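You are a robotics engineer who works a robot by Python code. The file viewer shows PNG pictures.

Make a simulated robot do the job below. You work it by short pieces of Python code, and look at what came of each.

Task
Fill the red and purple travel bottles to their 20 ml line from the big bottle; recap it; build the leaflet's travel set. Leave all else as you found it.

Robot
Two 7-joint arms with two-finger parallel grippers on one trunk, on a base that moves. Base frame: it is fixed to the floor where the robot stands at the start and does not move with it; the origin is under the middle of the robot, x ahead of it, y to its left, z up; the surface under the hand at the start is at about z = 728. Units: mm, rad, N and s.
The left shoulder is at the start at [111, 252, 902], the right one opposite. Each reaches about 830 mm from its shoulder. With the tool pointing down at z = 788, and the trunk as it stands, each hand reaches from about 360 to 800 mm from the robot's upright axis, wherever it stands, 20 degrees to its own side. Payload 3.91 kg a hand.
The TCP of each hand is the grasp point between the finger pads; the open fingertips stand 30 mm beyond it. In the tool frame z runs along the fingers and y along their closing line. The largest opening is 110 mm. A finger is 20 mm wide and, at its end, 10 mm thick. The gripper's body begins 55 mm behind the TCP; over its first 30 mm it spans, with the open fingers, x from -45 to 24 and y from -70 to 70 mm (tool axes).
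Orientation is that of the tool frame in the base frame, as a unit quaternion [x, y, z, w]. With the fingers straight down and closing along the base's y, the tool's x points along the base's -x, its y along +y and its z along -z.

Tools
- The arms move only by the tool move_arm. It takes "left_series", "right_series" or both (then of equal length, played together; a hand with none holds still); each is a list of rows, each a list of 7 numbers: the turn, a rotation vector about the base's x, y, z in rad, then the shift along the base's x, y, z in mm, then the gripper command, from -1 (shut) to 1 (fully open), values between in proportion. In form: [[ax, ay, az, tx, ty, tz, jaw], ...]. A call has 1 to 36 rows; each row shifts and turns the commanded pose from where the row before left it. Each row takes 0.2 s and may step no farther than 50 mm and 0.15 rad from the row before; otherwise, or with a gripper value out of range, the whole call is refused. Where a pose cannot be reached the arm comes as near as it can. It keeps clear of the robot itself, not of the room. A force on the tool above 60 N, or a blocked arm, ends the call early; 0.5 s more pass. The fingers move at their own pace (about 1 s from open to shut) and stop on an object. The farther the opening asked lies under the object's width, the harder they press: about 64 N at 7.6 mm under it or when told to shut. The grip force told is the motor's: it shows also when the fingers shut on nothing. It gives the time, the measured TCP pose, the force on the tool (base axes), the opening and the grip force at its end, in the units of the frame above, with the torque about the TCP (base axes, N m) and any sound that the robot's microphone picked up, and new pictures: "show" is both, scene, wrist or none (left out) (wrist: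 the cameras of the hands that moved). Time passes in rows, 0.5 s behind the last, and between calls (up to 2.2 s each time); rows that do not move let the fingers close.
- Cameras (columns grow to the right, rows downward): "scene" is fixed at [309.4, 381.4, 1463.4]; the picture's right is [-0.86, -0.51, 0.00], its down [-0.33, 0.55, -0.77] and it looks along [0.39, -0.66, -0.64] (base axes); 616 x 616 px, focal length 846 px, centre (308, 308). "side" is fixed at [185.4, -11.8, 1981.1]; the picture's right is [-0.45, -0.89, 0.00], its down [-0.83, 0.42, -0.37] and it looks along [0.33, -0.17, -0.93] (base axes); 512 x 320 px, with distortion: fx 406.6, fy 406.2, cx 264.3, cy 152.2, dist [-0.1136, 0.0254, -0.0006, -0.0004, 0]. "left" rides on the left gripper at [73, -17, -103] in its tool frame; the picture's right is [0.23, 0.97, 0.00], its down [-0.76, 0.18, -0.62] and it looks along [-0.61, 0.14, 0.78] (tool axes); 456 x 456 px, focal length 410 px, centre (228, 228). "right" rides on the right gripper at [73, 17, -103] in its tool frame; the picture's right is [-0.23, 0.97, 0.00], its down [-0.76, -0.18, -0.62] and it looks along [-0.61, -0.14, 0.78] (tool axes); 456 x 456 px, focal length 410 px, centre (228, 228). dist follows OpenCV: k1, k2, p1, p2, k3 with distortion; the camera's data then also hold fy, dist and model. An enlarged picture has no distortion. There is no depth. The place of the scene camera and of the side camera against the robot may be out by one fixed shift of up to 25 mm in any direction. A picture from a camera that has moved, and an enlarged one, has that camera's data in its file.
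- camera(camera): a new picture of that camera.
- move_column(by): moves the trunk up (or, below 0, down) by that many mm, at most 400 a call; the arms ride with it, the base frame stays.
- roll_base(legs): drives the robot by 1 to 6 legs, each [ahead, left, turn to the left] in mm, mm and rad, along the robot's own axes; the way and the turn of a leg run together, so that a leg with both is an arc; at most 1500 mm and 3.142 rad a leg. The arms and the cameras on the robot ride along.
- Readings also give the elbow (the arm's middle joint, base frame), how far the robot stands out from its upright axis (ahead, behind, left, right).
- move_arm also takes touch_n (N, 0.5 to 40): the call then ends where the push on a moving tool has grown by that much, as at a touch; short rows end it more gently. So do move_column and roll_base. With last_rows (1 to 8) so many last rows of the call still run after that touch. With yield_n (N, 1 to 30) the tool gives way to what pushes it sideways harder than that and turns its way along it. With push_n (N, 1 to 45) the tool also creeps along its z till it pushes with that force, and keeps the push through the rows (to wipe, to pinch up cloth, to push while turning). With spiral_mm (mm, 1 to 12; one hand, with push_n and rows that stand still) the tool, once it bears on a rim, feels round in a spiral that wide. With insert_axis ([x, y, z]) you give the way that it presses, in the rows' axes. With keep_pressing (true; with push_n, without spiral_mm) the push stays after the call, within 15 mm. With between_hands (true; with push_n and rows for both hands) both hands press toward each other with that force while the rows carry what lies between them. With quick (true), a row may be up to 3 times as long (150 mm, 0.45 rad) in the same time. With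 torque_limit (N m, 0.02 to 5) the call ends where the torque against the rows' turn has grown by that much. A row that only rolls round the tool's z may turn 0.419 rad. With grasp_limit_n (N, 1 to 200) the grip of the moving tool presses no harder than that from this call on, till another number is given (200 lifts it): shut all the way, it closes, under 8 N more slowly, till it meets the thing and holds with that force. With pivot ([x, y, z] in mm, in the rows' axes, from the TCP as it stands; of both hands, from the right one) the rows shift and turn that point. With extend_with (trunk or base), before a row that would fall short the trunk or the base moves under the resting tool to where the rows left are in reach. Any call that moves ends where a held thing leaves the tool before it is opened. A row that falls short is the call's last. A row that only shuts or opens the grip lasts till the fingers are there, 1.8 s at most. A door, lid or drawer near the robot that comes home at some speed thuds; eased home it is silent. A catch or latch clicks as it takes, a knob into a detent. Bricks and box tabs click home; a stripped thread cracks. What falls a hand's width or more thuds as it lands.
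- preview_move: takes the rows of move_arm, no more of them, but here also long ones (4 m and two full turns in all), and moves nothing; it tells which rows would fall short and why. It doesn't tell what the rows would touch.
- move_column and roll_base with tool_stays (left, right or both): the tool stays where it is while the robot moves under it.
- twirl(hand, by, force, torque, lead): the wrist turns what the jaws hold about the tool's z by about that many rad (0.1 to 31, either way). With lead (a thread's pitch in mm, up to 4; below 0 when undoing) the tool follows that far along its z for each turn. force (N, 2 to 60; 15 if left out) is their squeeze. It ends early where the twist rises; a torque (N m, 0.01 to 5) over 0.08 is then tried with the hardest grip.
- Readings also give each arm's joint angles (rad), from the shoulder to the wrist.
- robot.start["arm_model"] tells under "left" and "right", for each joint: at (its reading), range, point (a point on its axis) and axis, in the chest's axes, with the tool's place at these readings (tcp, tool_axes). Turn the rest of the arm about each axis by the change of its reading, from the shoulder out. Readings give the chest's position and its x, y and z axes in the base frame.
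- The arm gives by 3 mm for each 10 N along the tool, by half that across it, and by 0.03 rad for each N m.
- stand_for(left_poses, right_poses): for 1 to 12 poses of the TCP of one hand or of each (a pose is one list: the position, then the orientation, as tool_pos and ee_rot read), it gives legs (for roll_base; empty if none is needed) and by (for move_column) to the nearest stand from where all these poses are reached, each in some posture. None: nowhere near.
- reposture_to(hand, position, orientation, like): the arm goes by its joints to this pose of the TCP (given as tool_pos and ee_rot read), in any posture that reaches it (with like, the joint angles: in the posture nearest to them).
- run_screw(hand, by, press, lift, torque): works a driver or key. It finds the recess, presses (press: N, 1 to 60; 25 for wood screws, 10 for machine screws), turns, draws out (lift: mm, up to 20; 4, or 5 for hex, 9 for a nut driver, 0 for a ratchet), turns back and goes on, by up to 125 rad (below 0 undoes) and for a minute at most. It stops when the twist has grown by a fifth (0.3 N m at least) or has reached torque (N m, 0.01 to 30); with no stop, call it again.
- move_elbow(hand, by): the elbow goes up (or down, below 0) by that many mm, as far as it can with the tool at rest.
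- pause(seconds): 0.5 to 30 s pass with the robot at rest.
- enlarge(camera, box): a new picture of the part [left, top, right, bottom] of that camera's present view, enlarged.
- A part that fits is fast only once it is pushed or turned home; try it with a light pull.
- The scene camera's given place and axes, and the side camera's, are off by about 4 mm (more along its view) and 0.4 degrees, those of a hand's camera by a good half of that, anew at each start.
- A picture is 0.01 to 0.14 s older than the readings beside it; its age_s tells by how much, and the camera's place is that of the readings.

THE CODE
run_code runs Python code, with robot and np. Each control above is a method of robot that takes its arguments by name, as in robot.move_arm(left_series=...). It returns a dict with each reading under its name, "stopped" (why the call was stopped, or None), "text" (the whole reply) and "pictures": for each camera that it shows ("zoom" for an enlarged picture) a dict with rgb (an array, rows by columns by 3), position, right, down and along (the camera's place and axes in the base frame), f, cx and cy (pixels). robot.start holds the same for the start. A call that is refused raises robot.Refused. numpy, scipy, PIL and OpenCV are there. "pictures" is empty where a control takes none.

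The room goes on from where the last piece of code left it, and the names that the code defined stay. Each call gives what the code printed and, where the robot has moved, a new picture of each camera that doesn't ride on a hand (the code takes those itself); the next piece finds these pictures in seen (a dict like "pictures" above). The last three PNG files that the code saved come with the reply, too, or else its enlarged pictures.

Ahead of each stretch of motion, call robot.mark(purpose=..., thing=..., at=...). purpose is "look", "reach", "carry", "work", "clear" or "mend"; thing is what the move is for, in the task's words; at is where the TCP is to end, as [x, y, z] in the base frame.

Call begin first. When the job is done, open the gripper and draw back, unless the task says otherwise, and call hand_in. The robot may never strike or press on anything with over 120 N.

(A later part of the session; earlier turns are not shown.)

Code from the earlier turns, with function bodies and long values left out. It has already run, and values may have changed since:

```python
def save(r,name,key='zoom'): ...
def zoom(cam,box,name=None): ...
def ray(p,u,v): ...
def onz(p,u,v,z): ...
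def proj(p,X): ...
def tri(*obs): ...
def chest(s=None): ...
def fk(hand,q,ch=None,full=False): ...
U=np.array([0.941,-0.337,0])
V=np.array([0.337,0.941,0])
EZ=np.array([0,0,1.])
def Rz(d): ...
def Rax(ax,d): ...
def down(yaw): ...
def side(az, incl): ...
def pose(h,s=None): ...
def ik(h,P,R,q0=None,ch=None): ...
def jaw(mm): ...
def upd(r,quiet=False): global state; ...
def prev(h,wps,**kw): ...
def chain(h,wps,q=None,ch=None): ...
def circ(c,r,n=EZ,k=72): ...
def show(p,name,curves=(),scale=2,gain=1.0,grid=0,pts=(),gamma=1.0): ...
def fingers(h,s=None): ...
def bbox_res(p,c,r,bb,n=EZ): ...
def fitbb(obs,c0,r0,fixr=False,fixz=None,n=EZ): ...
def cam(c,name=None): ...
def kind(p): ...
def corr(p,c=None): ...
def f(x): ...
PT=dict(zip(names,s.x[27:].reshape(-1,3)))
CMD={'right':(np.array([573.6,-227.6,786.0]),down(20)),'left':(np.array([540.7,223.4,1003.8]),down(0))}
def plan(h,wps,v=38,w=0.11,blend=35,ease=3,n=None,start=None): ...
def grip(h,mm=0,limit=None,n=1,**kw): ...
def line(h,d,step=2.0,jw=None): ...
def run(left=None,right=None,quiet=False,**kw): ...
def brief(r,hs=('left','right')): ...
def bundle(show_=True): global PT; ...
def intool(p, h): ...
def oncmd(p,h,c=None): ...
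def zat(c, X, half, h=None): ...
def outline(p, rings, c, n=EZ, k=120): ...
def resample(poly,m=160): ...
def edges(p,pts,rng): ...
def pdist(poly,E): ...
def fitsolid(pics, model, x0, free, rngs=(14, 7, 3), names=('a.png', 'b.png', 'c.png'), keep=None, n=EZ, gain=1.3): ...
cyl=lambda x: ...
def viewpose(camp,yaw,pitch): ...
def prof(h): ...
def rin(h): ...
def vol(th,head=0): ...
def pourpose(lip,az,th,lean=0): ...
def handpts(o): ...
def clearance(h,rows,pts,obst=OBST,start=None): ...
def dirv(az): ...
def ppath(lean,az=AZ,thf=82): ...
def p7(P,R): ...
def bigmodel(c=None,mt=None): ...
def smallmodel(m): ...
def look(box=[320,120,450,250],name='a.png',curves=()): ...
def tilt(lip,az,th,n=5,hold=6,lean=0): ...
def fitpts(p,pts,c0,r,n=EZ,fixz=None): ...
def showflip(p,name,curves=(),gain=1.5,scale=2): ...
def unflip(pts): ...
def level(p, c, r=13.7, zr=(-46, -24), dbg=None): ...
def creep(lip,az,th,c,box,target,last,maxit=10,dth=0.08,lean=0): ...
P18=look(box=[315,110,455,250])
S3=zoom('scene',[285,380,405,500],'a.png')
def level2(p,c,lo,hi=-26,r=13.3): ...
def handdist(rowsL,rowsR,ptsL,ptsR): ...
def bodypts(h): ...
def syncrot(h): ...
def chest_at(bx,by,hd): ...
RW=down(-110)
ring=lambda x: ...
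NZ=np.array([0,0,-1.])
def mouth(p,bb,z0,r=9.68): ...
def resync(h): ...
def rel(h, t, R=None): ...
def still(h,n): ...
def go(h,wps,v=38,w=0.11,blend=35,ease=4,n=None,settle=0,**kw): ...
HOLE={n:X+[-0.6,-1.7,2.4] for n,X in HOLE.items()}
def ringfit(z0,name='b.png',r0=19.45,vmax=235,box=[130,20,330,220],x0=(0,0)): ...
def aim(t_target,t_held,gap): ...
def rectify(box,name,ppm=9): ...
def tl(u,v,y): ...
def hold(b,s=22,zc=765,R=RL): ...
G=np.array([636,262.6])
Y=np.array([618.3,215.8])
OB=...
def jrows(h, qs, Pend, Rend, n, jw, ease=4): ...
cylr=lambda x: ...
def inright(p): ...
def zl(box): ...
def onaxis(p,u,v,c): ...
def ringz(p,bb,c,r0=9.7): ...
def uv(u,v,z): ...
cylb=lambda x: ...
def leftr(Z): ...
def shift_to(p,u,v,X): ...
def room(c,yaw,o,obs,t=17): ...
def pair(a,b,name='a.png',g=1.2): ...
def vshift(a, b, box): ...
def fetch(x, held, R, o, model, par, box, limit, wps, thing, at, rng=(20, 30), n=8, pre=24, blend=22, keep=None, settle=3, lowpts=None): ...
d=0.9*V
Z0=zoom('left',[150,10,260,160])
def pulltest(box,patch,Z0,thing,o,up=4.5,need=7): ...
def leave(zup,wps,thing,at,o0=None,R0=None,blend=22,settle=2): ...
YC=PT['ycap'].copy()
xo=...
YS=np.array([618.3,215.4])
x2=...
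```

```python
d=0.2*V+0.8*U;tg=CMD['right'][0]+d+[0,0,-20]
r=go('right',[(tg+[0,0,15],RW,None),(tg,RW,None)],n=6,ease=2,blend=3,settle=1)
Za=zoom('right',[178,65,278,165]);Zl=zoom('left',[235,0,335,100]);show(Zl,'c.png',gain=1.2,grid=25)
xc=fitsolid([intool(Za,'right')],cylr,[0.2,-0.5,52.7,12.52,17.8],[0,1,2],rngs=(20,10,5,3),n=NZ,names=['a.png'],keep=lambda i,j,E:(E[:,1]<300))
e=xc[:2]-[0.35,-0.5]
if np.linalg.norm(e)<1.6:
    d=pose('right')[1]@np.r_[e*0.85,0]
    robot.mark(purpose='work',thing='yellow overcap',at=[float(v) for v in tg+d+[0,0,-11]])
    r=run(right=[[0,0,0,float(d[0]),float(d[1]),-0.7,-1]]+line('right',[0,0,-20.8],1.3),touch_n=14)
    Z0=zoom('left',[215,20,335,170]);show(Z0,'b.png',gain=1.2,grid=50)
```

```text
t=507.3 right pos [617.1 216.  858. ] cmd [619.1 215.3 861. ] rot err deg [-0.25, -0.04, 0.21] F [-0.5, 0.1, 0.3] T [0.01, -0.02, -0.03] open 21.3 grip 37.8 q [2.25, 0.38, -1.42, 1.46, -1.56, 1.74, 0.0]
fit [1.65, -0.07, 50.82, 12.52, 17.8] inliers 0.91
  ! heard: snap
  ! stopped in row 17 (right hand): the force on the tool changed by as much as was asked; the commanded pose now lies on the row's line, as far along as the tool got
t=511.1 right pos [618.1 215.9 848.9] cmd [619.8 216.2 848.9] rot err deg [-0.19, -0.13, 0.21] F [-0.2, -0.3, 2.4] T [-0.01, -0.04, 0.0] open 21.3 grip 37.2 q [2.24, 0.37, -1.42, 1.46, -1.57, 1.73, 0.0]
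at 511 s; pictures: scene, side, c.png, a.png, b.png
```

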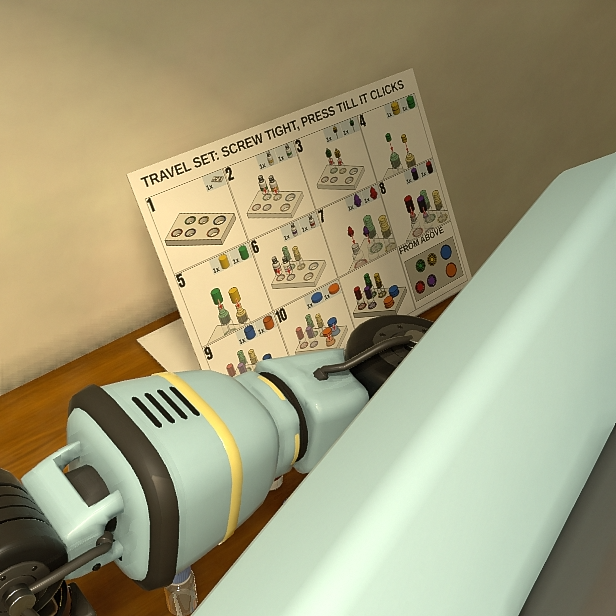

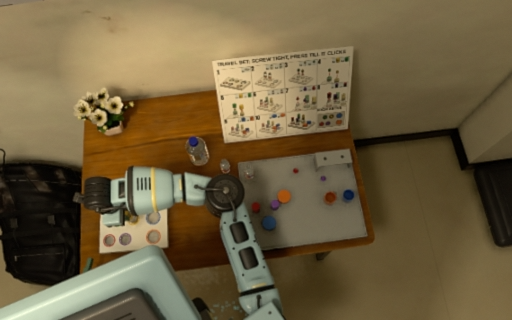

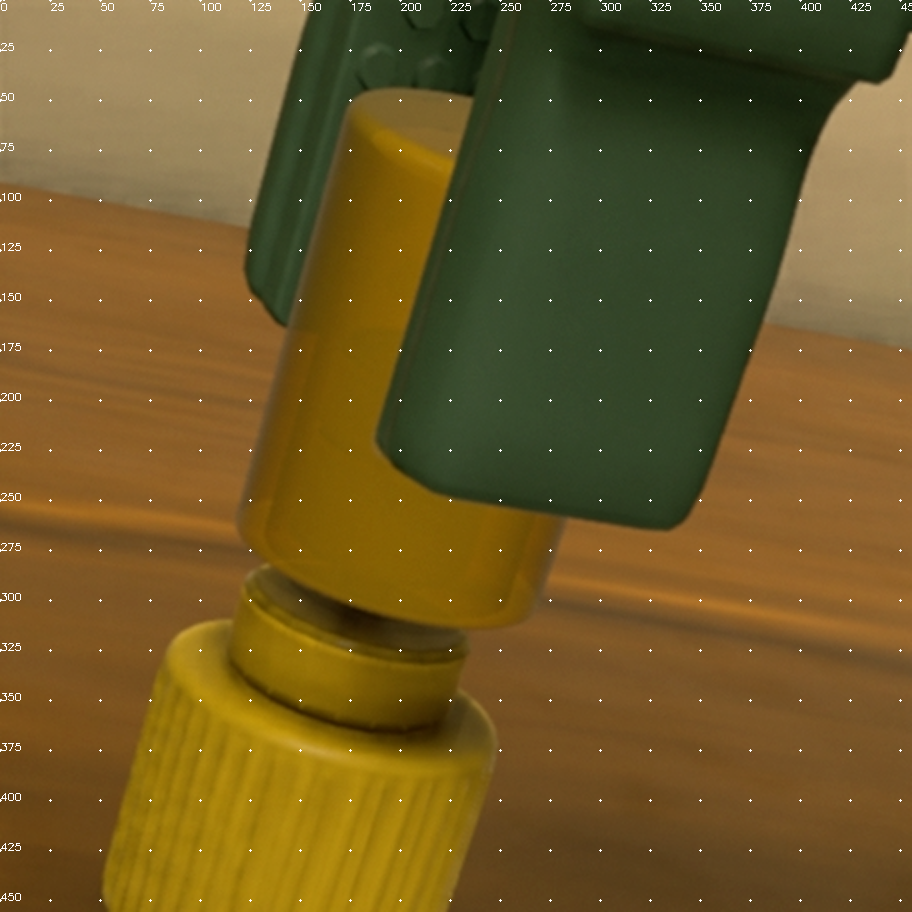

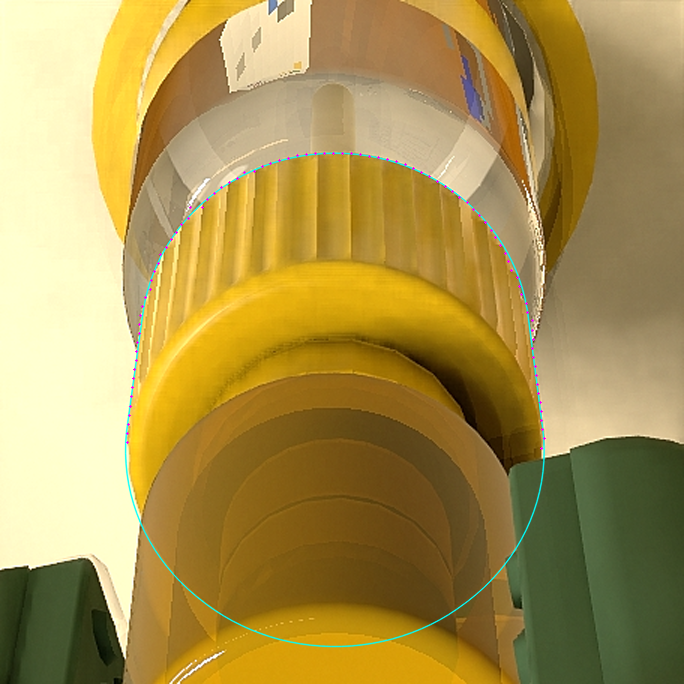

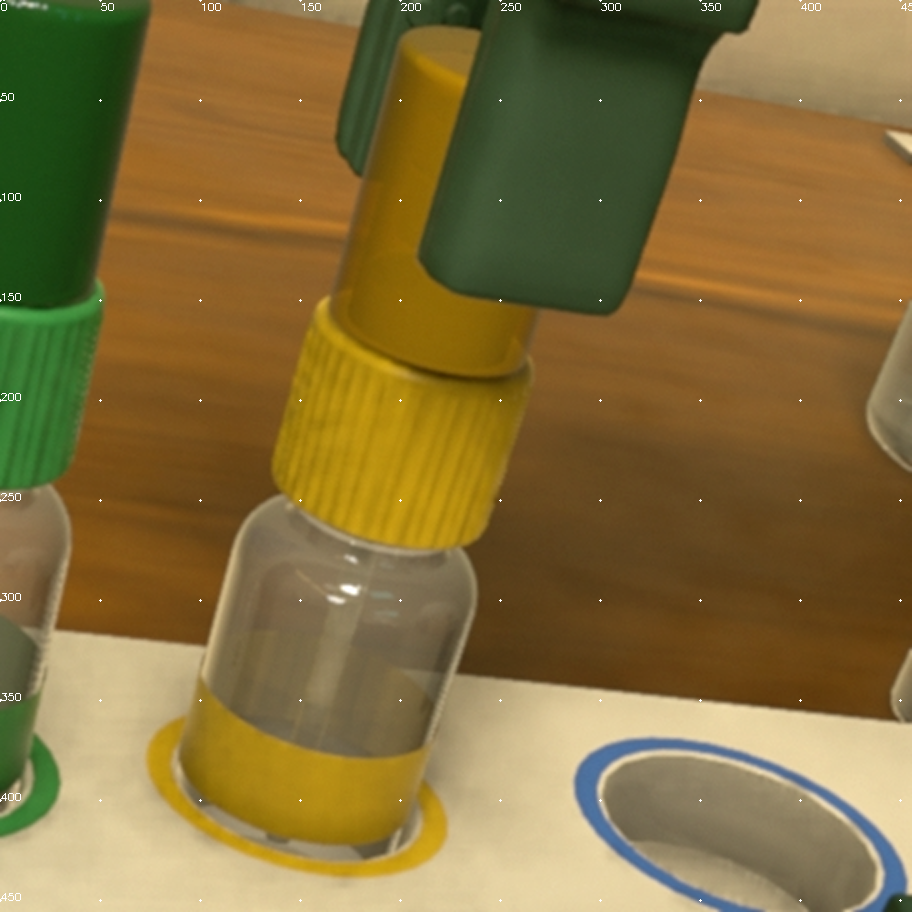

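```python
OB['y']=(np.r_[Y,833],12.5);RB=PT['red2'].copy();RR_=down(-92)
OB['bigcap']=(PT['big'],18);OB['big']=(np.r_[PT['big'][:2],842],31)
tp=np.vstack([handpts(41),bodypts('right')]);tp=tp[np.abs(tp[:,1])<66]
print('at the grip:');clearance('right',[np.zeros(7)],tp,OB,start=(np.r_[RB[:2],786],RR_))
if pulltest([215,20,335,170],[125,190,280,300],Z0,'yellow overcap',34,need=6):
    if leave(893,[([625,-20,880],RR_,41),(np.r_[RB[:2],845],RR_,41)],'red bottle',np.r_[RB[:2],786]):
        Za=zoom('right',[173,65,283,175]);show(Za,'b.png',gain=1.1,grid=25)
        Z1=zoom('left',[160,10,310,160]);show(Z1,'c.png',gain=1.1)
```

```text
at the grip:
{'g': (262.4, 0), 'y': (217.9, 0), 'b1': (41.8, 0), 'b2': (95.0, 0), 'big': (13.5, 0), 'red': (7.8, 0), 'pur': (39.2, 0), 'rcap': (116.3, 0), 'pcap': (152.8, 0), 'bigcap': (21.6, 0)} zmin 756.0
patch moved (np.int64(6), np.int64(-15)) force [0.2, -0.8, -0.5]
{'g': (31.3, 0), 'y': (8.7, 0), 'b1': (36.9, 10), 'b2': (56.1, 7), 'big': (20.8, 10), 'red': (21.6, 15), 'pur': (43.6, 13), 'rcap': (130.6, 15), 'pcap': (165.5, 15), 'bigcap': (31.3, 10)} zmin 815.0
  ! right_mean force: [0.34, 0.06, -0.13]
t=516.5 right pos [ 644.5 -112.1  842.1] cmd [ 646.  -111.9  845. ] rot err deg [0.0, 0.16, -0.11] F [0.6, 0.1, 0.7] T [-0.01, 0.0, 0.02] open 40.3 grip 0.0 q [2.22, 1.08, -1.43, 1.54, -1.57, 1.72, -0.93]
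at 517 s; pictures: scene, side, a.png, b.png, c.png
```

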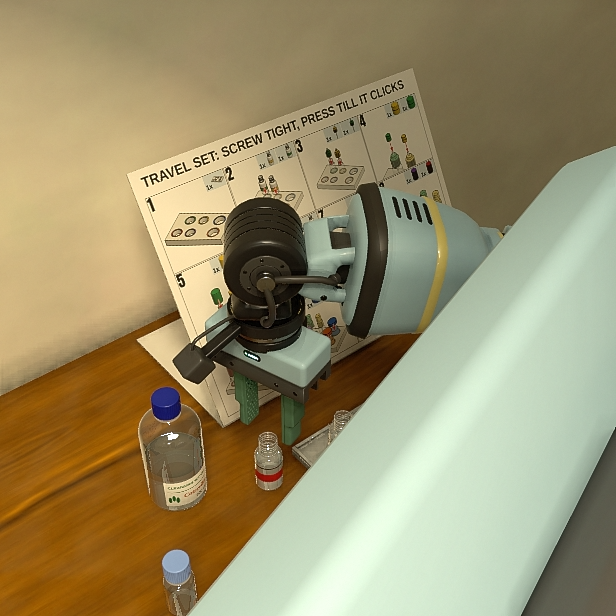

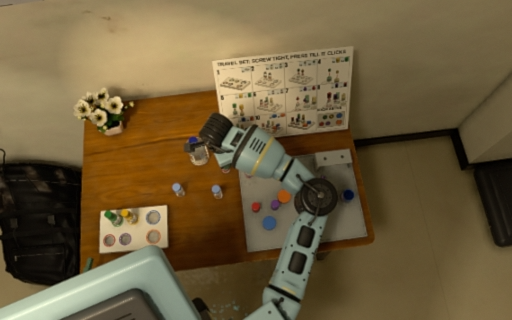

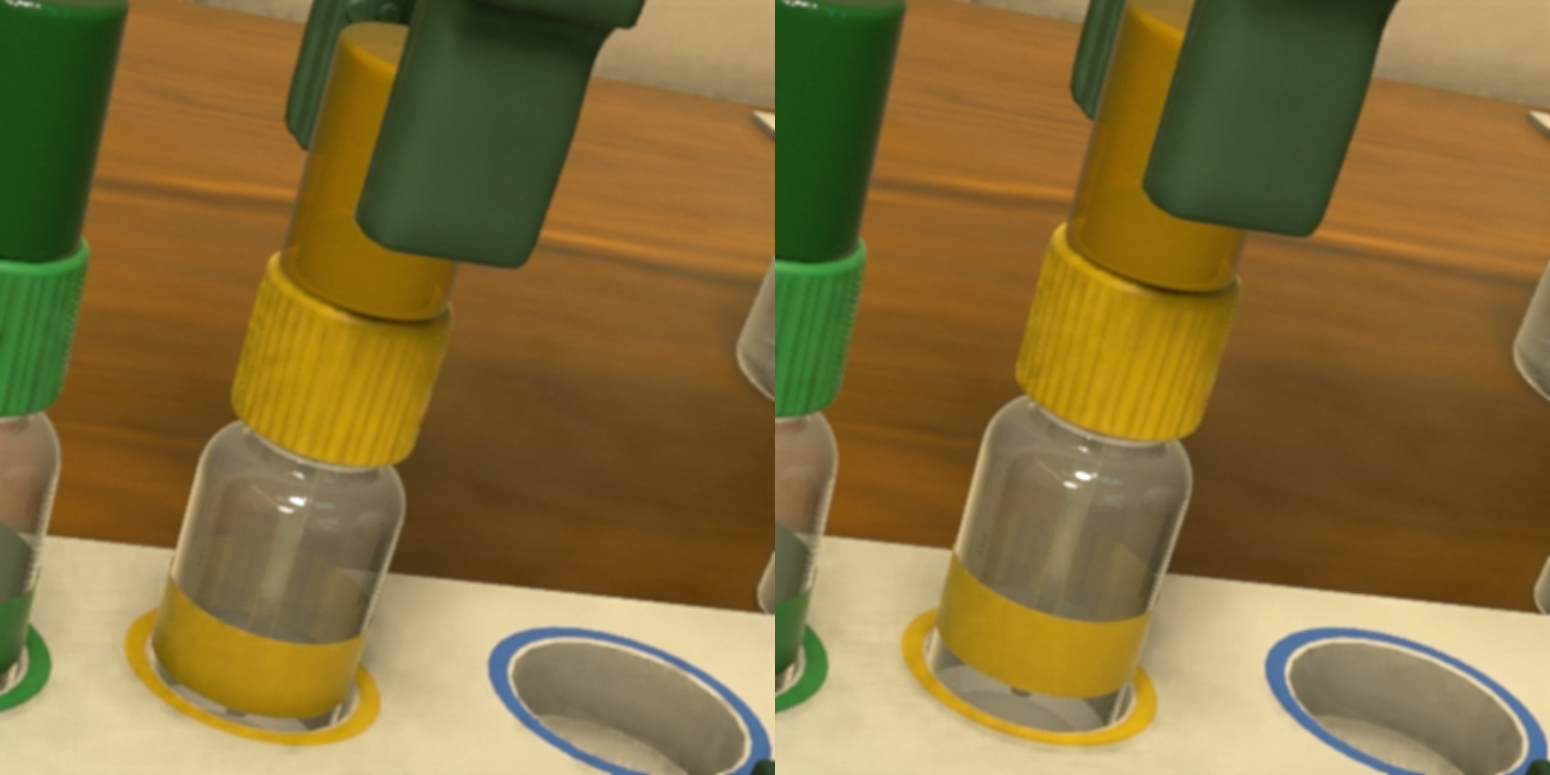

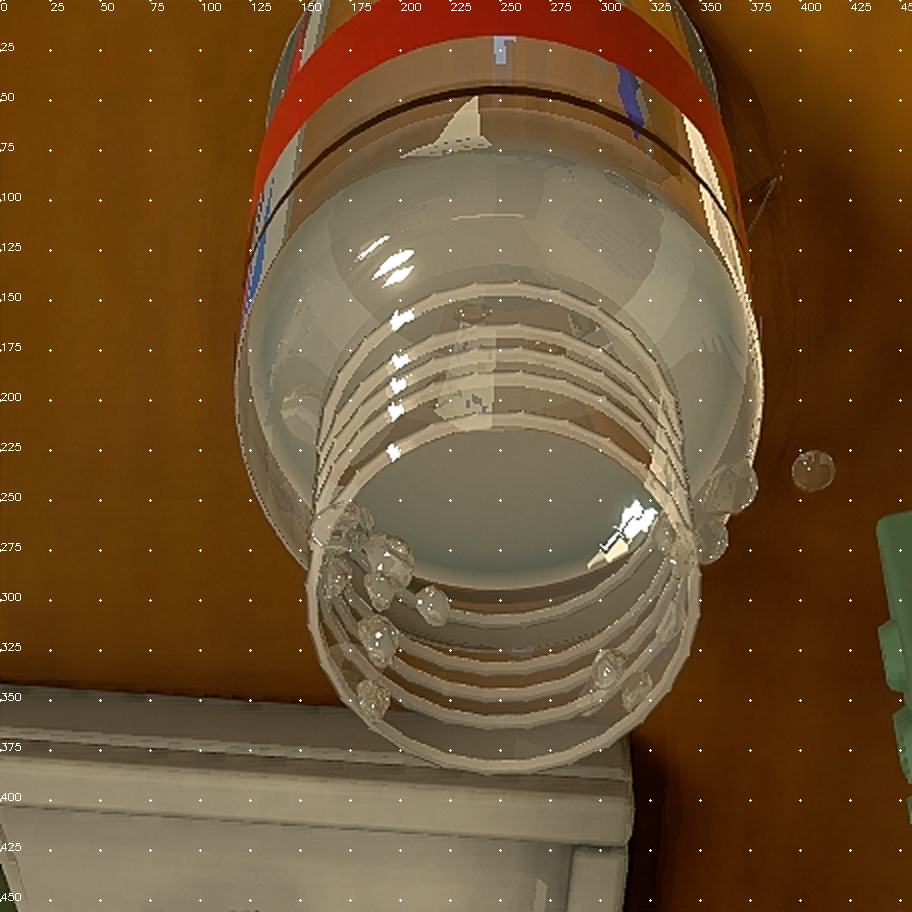

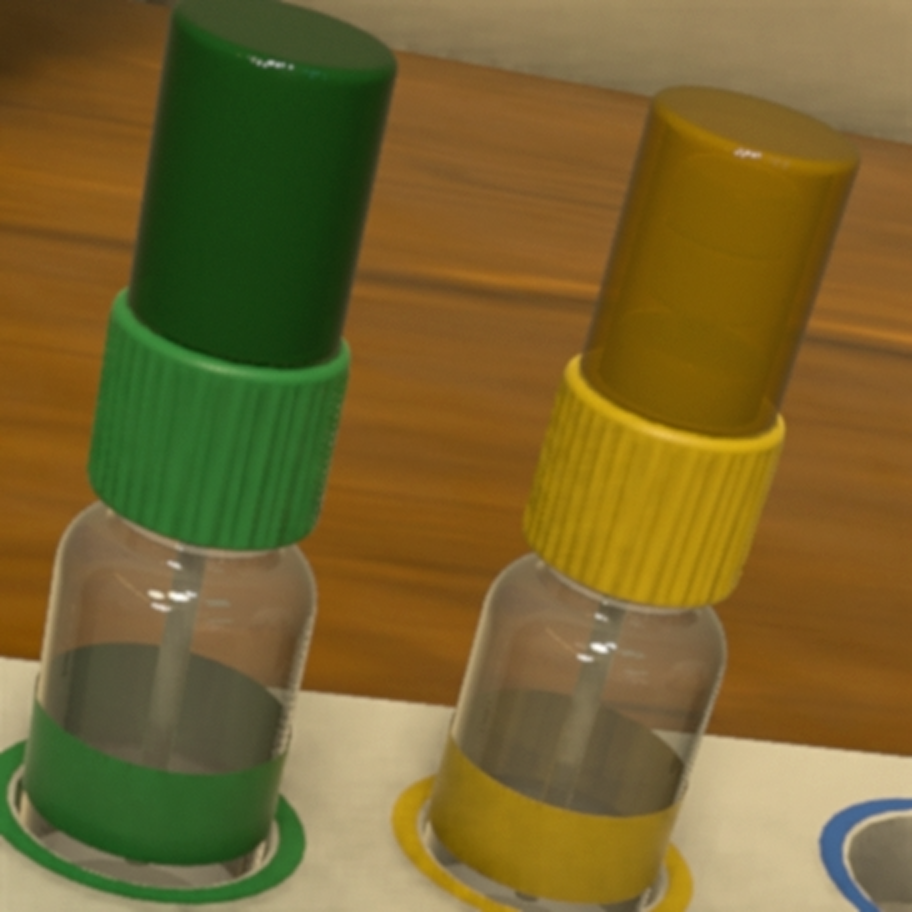

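```python
m=mouth(Za,[153,350,205.5,387.5],48)
tg=aim(m,(0.2,-0.3,-9),0);print(tg)
r=go('right',[(tg+[0,0,42],RR_,41),(tg,RR_,41)],n=9,ease=3,blend=6,settle=1)
Za=zoom('right',[158,150,298,290]);show(Za,'b.png',gain=1.3,grid=25)
```

```text
mouth in tool ([-0.06, 2.34, 49.68, 9.68], [-0.02, 0.02, 0.02, -0.02, -0.0])
[ 648.5 -112.2  786.3]
t=518.6 right pos [ 648.4 -113.   784.5] cmd [ 648.5 -112.2  786.3] rot err deg [0.0, 0.16, -0.11] F [-0.5, 0.2, -0.4] T [0.04, 0.03, -0.02] open 40.3 grip 0.0 q [2.11, 1.08, -1.45, 1.54, -1.62, 1.6, -0.94]
at 519 s; pictures: scene, side, b.png
```

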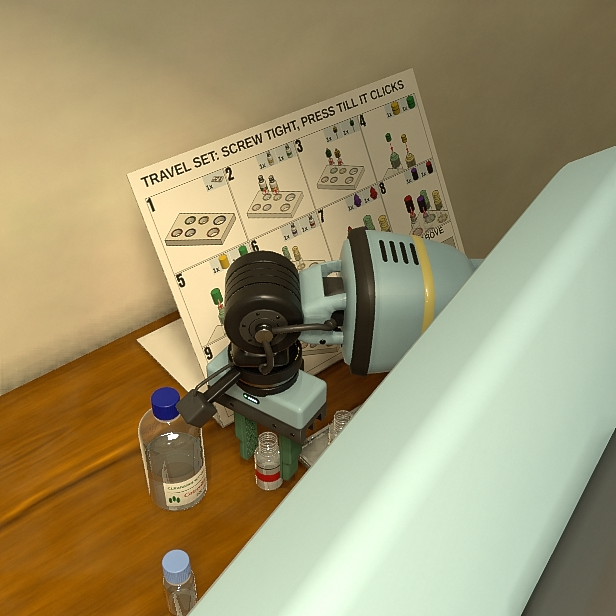

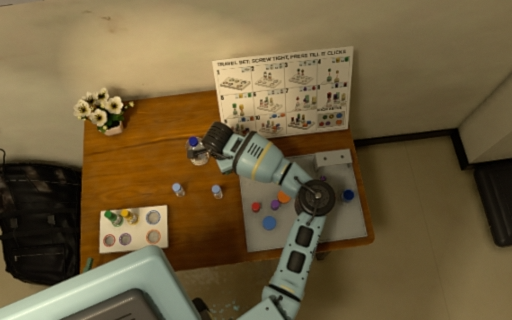

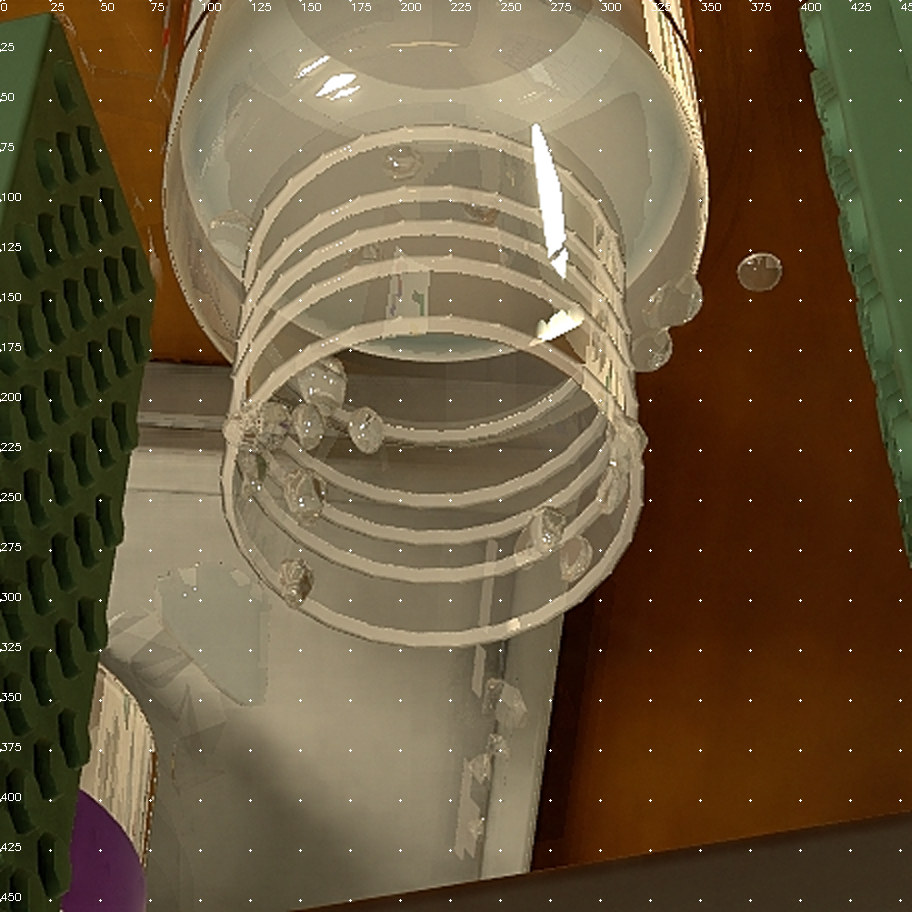

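```python
m=mouth(Za,[110,322,157.5,323.5],-9)
d=pose('right')[1]@((m-[0.2,-0.3,-9])*[.7,.8,.6]);print(d)
r=run(right=[[0,0,0]+[float(v) for v in d]+[jaw(36)],[0]*6+[-1]],grasp_limit_n=40)
P0_=CMD['right'][0];HR=HOLE['red'][:2]+[0.3,-0.5]
wr=[([P0_[0],P0_[1],884],RR_,None),([590,60,884],RW,None),([560,215,882],RW,None),(np.r_[HR,876],RW,None),(np.r_[HR,822],RW,None)]
rr=plan('right',wr,v=32,blend=30,ease=5);rr+=[[0]*6+[-1]]*3
botp=np.vstack([handpts(29)]+[circ((0,0,z),14.7,EZ,12) for z in(59,45,30)])
OB.pop('red',None);clearance('right',rr,botp,OB)
print(len(rr),min(handdist([[0]*7]*len(rr),rr,np.vstack([handpts(80),bodypts('left')]),np.vstack([botp,bodypts('right')]))))
pv=robot.preview_move(right_series=rr)['text'];print(pv)
if pv.startswith('every') and 26<r['right_opening']<30:
    robot.mark(purpose='carry',thing='red bottle',at=[float(v) for v in np.r_[HR,793]])
    r=run(right=rr)
    La=cam('left');show(La,'a.png',gain=1.1,grid=50)
    Za=zoom('right',[158,150,298,290]);show(Za,'c.png',gain=1.3,grid=25)
    rg=ringfit(75,'b.png')
```

```text
mouth in tool ([0.35, -1.06, -7.57, 9.68], [0.02, -0.02, -0.02, 0.02, -0.0])
[-0.6  0.1 -0.9]
t=519.5 right pos [ 646.1 -112.2  785.1] cmd [ 647.8 -112.1  785.5] rot err deg [0.0, 0.16, -0.11] F [0.4, -0.5, 0.5] T [-0.03, -0.03, -0.03] open 27.3 grip 36.3 q [2.11, 1.08, -1.45, 1.54, -1.62, 1.6, -0.93]
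{'g': (19.3, 21), 'y': (24.6, 16), 'b1': (34.5, 7), 'b2': (31.3, 10), 'big': (6.3, 0), 'pur': (41.7, 0), 'rcap': (110.8, 0), 'pcap': (140.1, 0), 'bigcap': (19.1, 2)} zmin 729.6
27 34
every row is in reach
  ! right_mean force: [0.05, -0.05, -0.27]
t=525.5 right pos [588.6 308.1 822.5] cmd [589.3 307.1 822. ] rot err deg [0.13, -0.19, 0.05] F [-0.3, -1.1, -0.2] T [0.01, -0.02, 0.0] open 27.3 grip 35.9 q [2.24, 0.15, -1.52, 1.36, -1.55, 1.63, 0.12]
fit [-0.88, -0.06, 76.51, 19.45] inliers 1.0
at 526 s; pictures: scene, side, a.png, c.png, b.png
```

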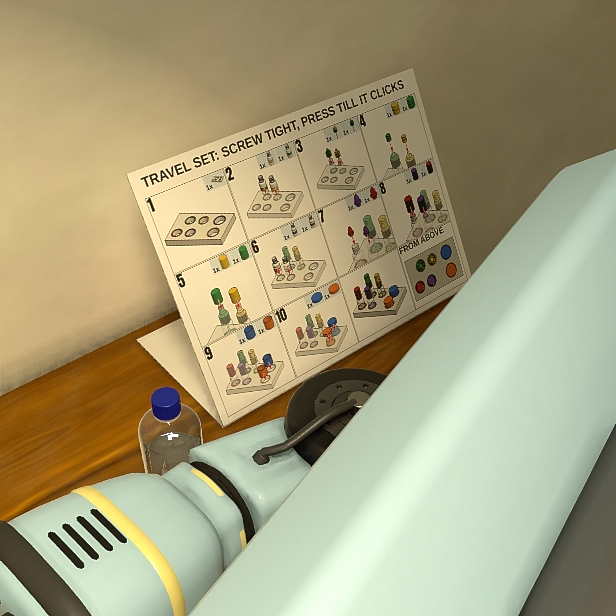

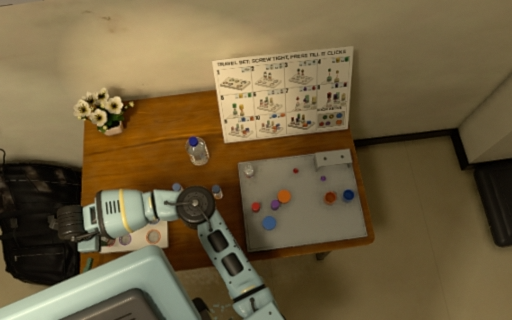

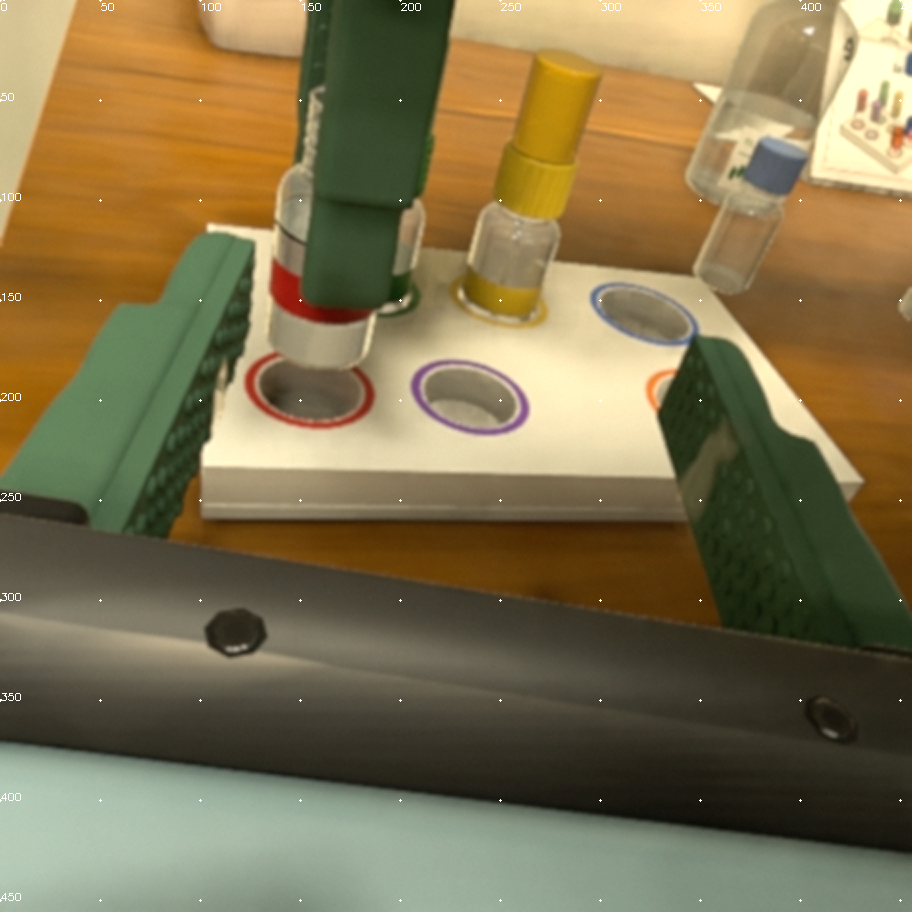

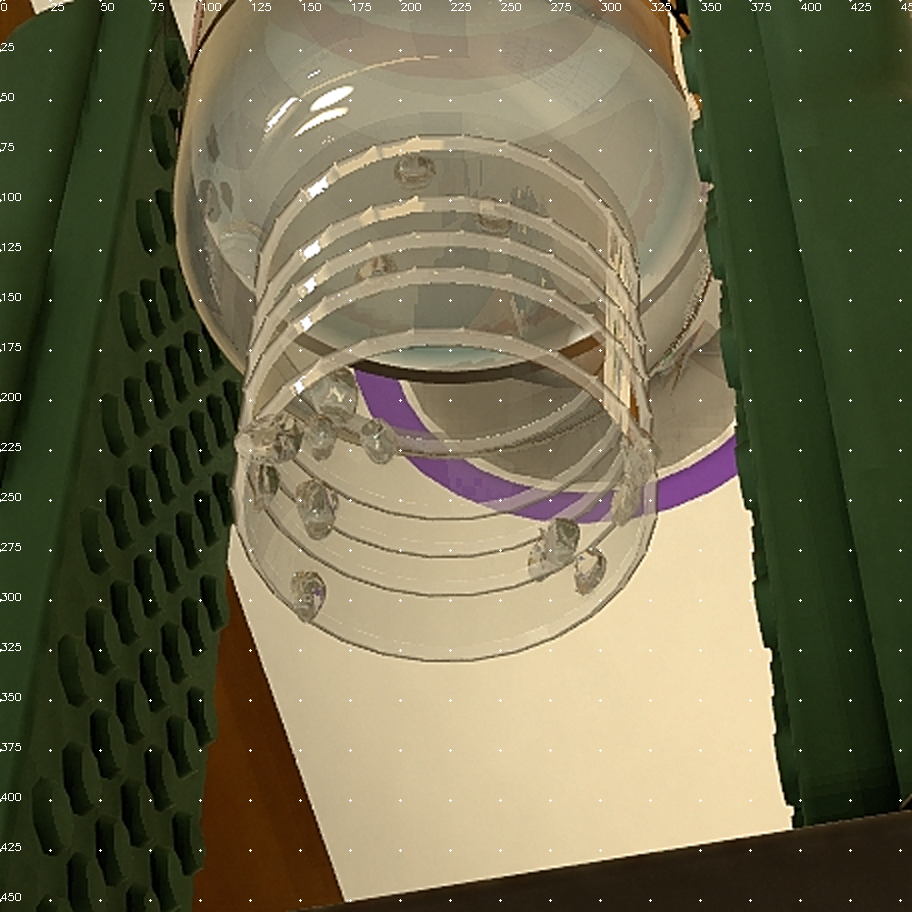

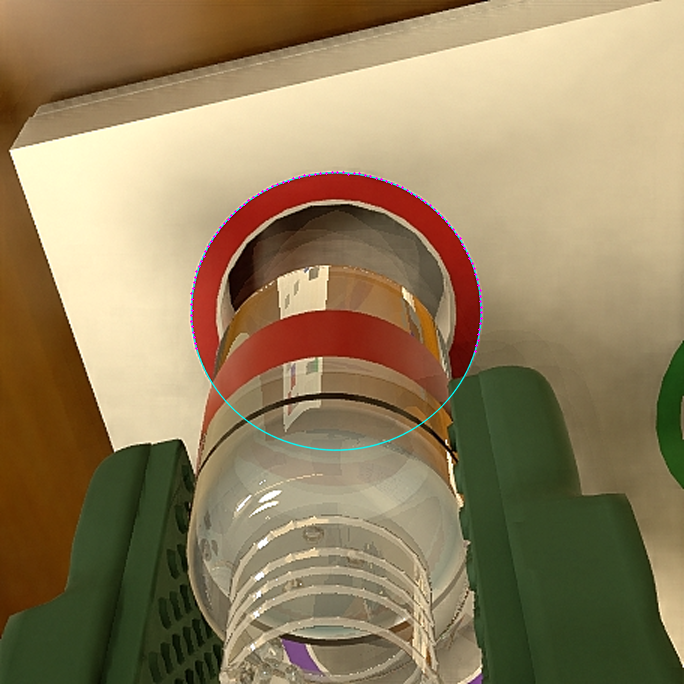

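```python
m=mouth(Za,[115.5,329,163,331],-8)
def seat(rg,aimxy,zb,thing,zr=19.45,depth=14,box=[130,20,330,220],vmax=235):
    tg=CMD['right'][0]+0.3*U+[0,0,-(rg[2]-zb-3)]
    r=go('right',[(tg,RW,None)],n=5,ease=2,settle=1)
    rg=ringfit(zb+3,'b.png',r0=zr,box=box,vmax=vmax);e=rg[:2]-aimxy
    if np.linalg.norm(e)>2.2: print('too far off');return None
    d=pose('right')[1]@np.r_[e*0.9,0]
    rows=[[0,0,0,float(d[0]),float(d[1]),-0.5,-1]]+line('right',[0,0,-(depth+9)],1.9)
    r=run(right=rows,touch_n=4)
    return ringfit(zb-depth,'b.png',r0=zr,box=box,vmax=vmax)
rg2=seat(rg,np.array([-0.4,-0.4]),59.7,'red bottle')
Zl=zoom('left',[105,70,235,220]);show(Zl,'c.png',gain=1.1,grid=25)
```

```text
mouth in tool ([0.52, -0.43, -8.93, 9.68], [-0.02, 0.02, 0.02, -0.02, -0.0])
t=526.8 right pos [588.5 306.5 807.5] cmd [589.6 307.  808.2] rot err deg [0.13, -0.19, 0.05] F [0.0, 0.4, 0.4] T [0.01, -0.02, -0.03] open 27.3 grip 36.3 q [2.22, 0.16, -1.53, 1.36, -1.57, 1.61, 0.12]
fit [-0.29, 0.25, 60.61, 19.45] inliers 1.0
  ! stopped in row 12 (right hand): the force on the tool changed by as much as was asked; the commanded pose now lies on the row's line, as far along as the tool got
t=529.7 right pos [589.2 305.7 792.4] cmd [590.2 306.9 792.5] rot err deg [0.13, -0.19, 0.05] F [-0.2, 0.0, 1.6] T [0.01, 0.02, -0.01] open 27.3 grip 36.1 q [2.2, 0.16, -1.54, 1.36, -1.59, 1.59, 0.12]
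fit [-0.55, -1.49, 46.39, 19.45] inliers 1.0
at 530 s; pictures: scene, side, b.png, c.png
```

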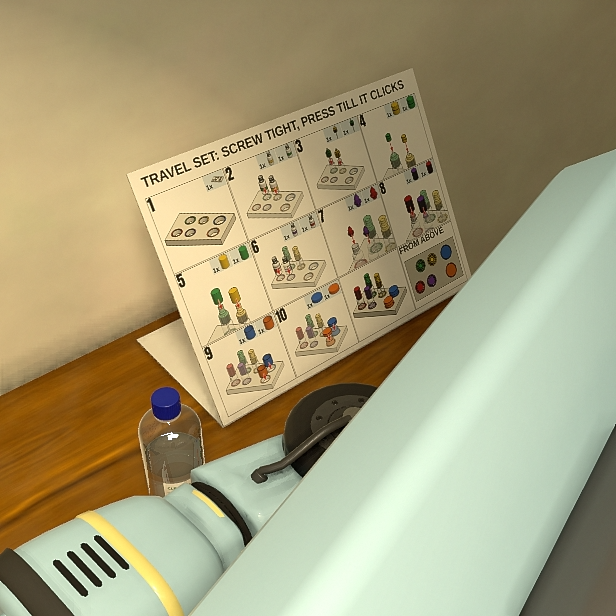

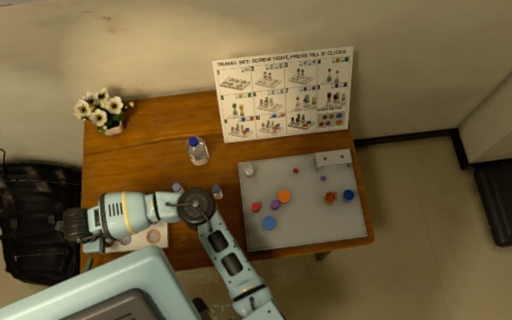

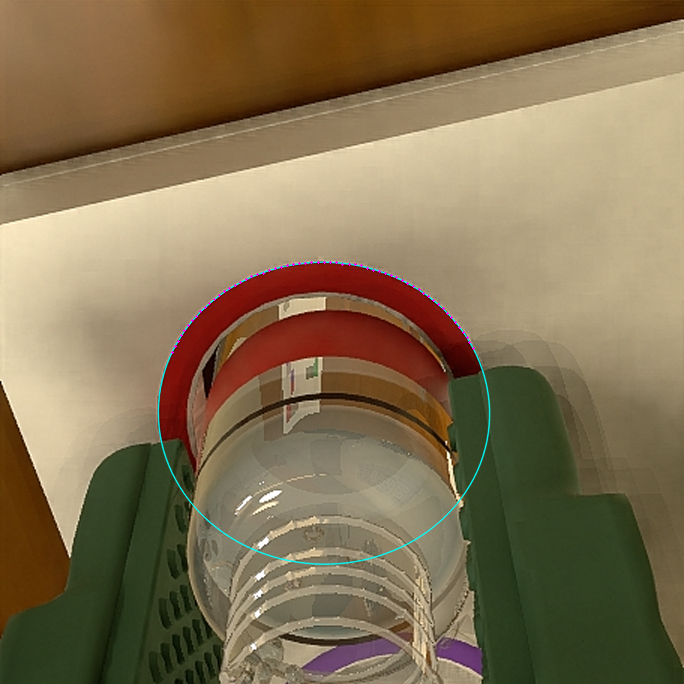

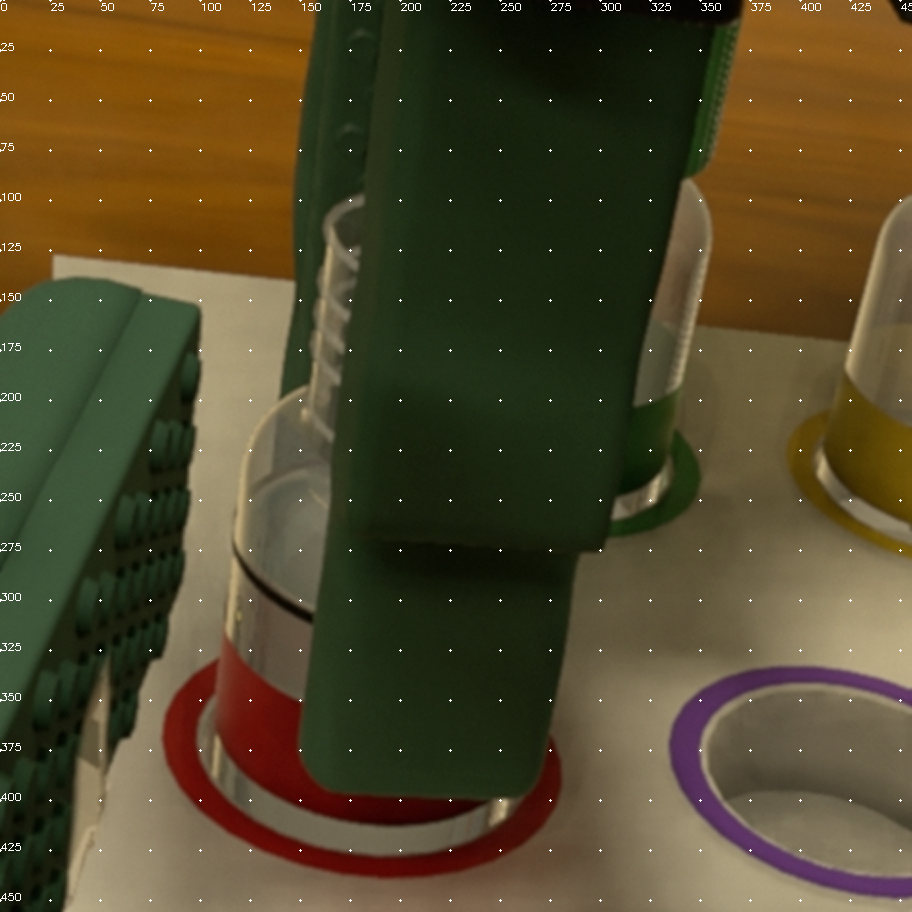

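```python
robot.mark(purpose='clear',thing='red bottle',at=[590,307,870])
r=grip('right',41,quiet=True)
OB['r']=(np.r_[HOLE['red'][:2],802],14.7);PB=PT['purm'].copy()
if leave(876,[([565,200,880],RW,41),([585,-100,868],RW,41),(np.r_[PB[:2]+[1.5,0],851],RW,41)],'purple bottle',np.r_[PB[:2],793],blend=25):
    Za=zoom('right',[173,65,283,175]);show(Za,'b.png',gain=1.2,grid=25)
    Zr=zoom('left',[115,95,215,195]);show(Zr,'c.png',gain=1.1,grid=25)
```

```text
{'g': (13.6, 0), 'y': (17.3, 5), 'b1': (42.1, 13), 'b2': (52.1, 10), 'big': (74.3, 12), 'pur': (20.3, 17), 'rcap': (85.6, 15), 'pcap': (103.7, 19), 'bigcap': (75.8, 12), 'r': (6.8, 1)} zmin 767.5
  ! right_mean force: [0.35, -0.38, 0.37]
t=534.3 right pos [ 592.2 -173.   851.4] cmd [ 592.8 -172.   851. ] rot err deg [0.16, -0.03, 0.05] F [-0.3, 0.5, 0.5] T [-0.06, -0.01, 0.02] open 40.9 grip 0.0 q [2.21, 1.3, -1.39, 1.7, -1.55, 1.74, -0.68]
at 534 s; pictures: scene, side, b.png, c.png
```

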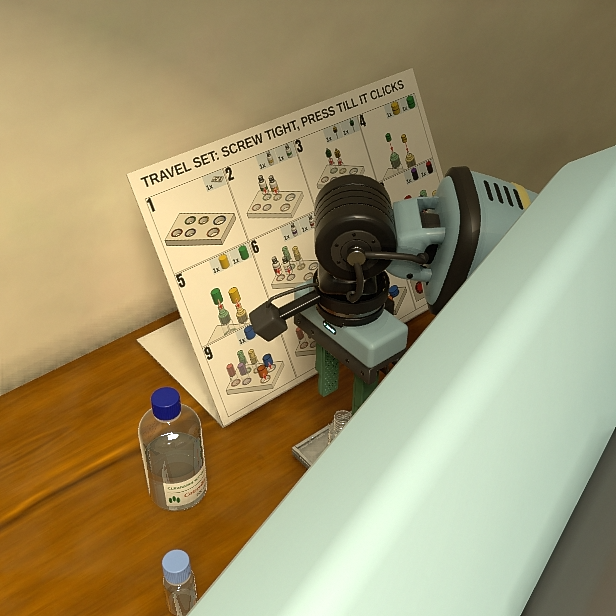

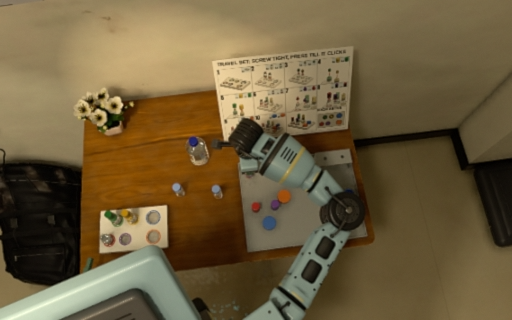

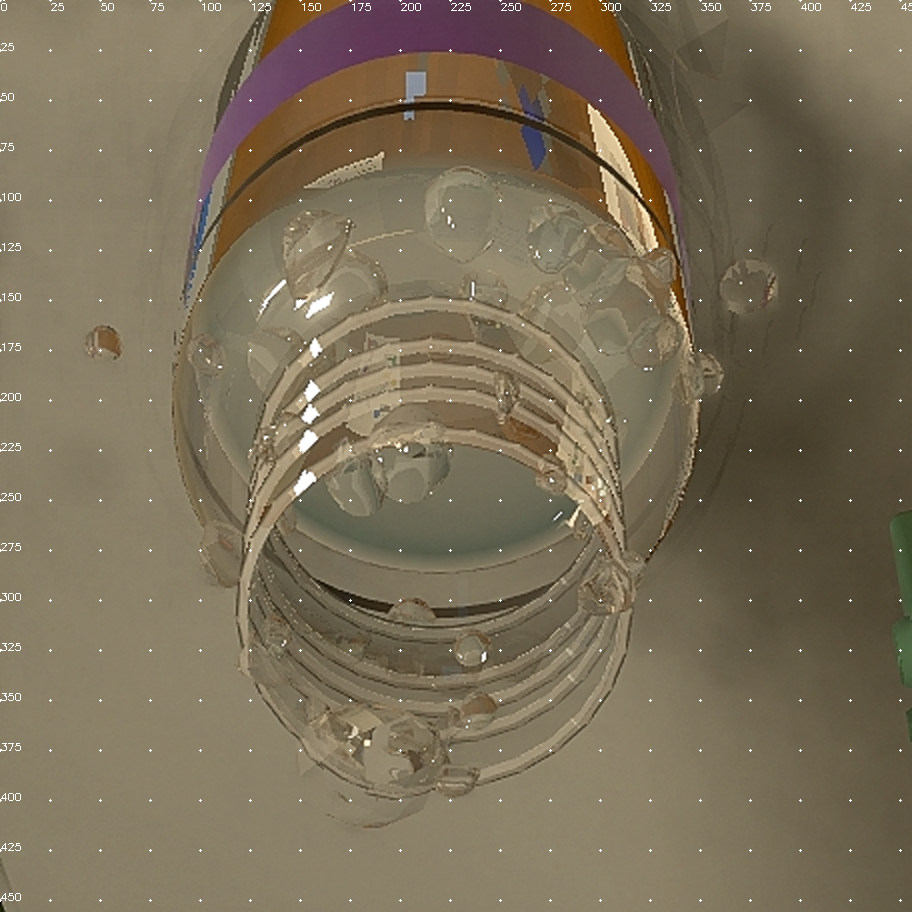

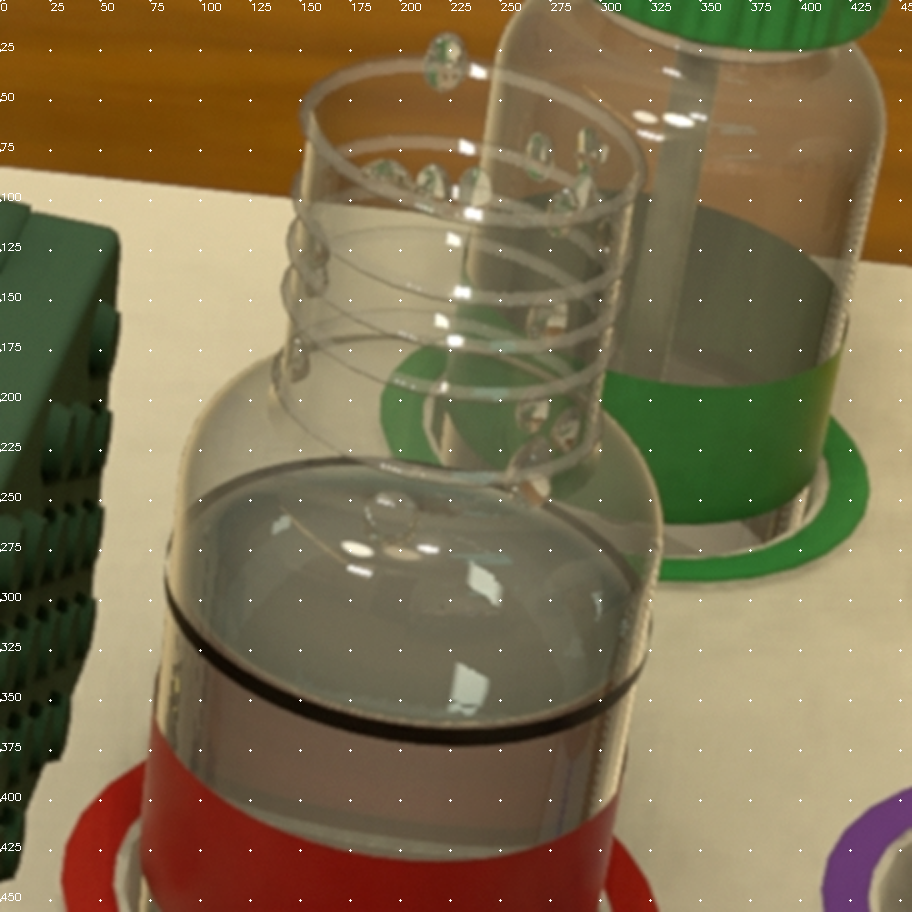

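```python
Zp=zoom('right',[183,65,267,149]);show(Zp,'a.png',gain=1.3,grid=25)
show(S3,'b.png',gain=1.1,scale=2);show(P18,'c.png',gain=1.4,grid=25)
```

```text
at 534 s; pictures: a.png, b.png, c.png
```

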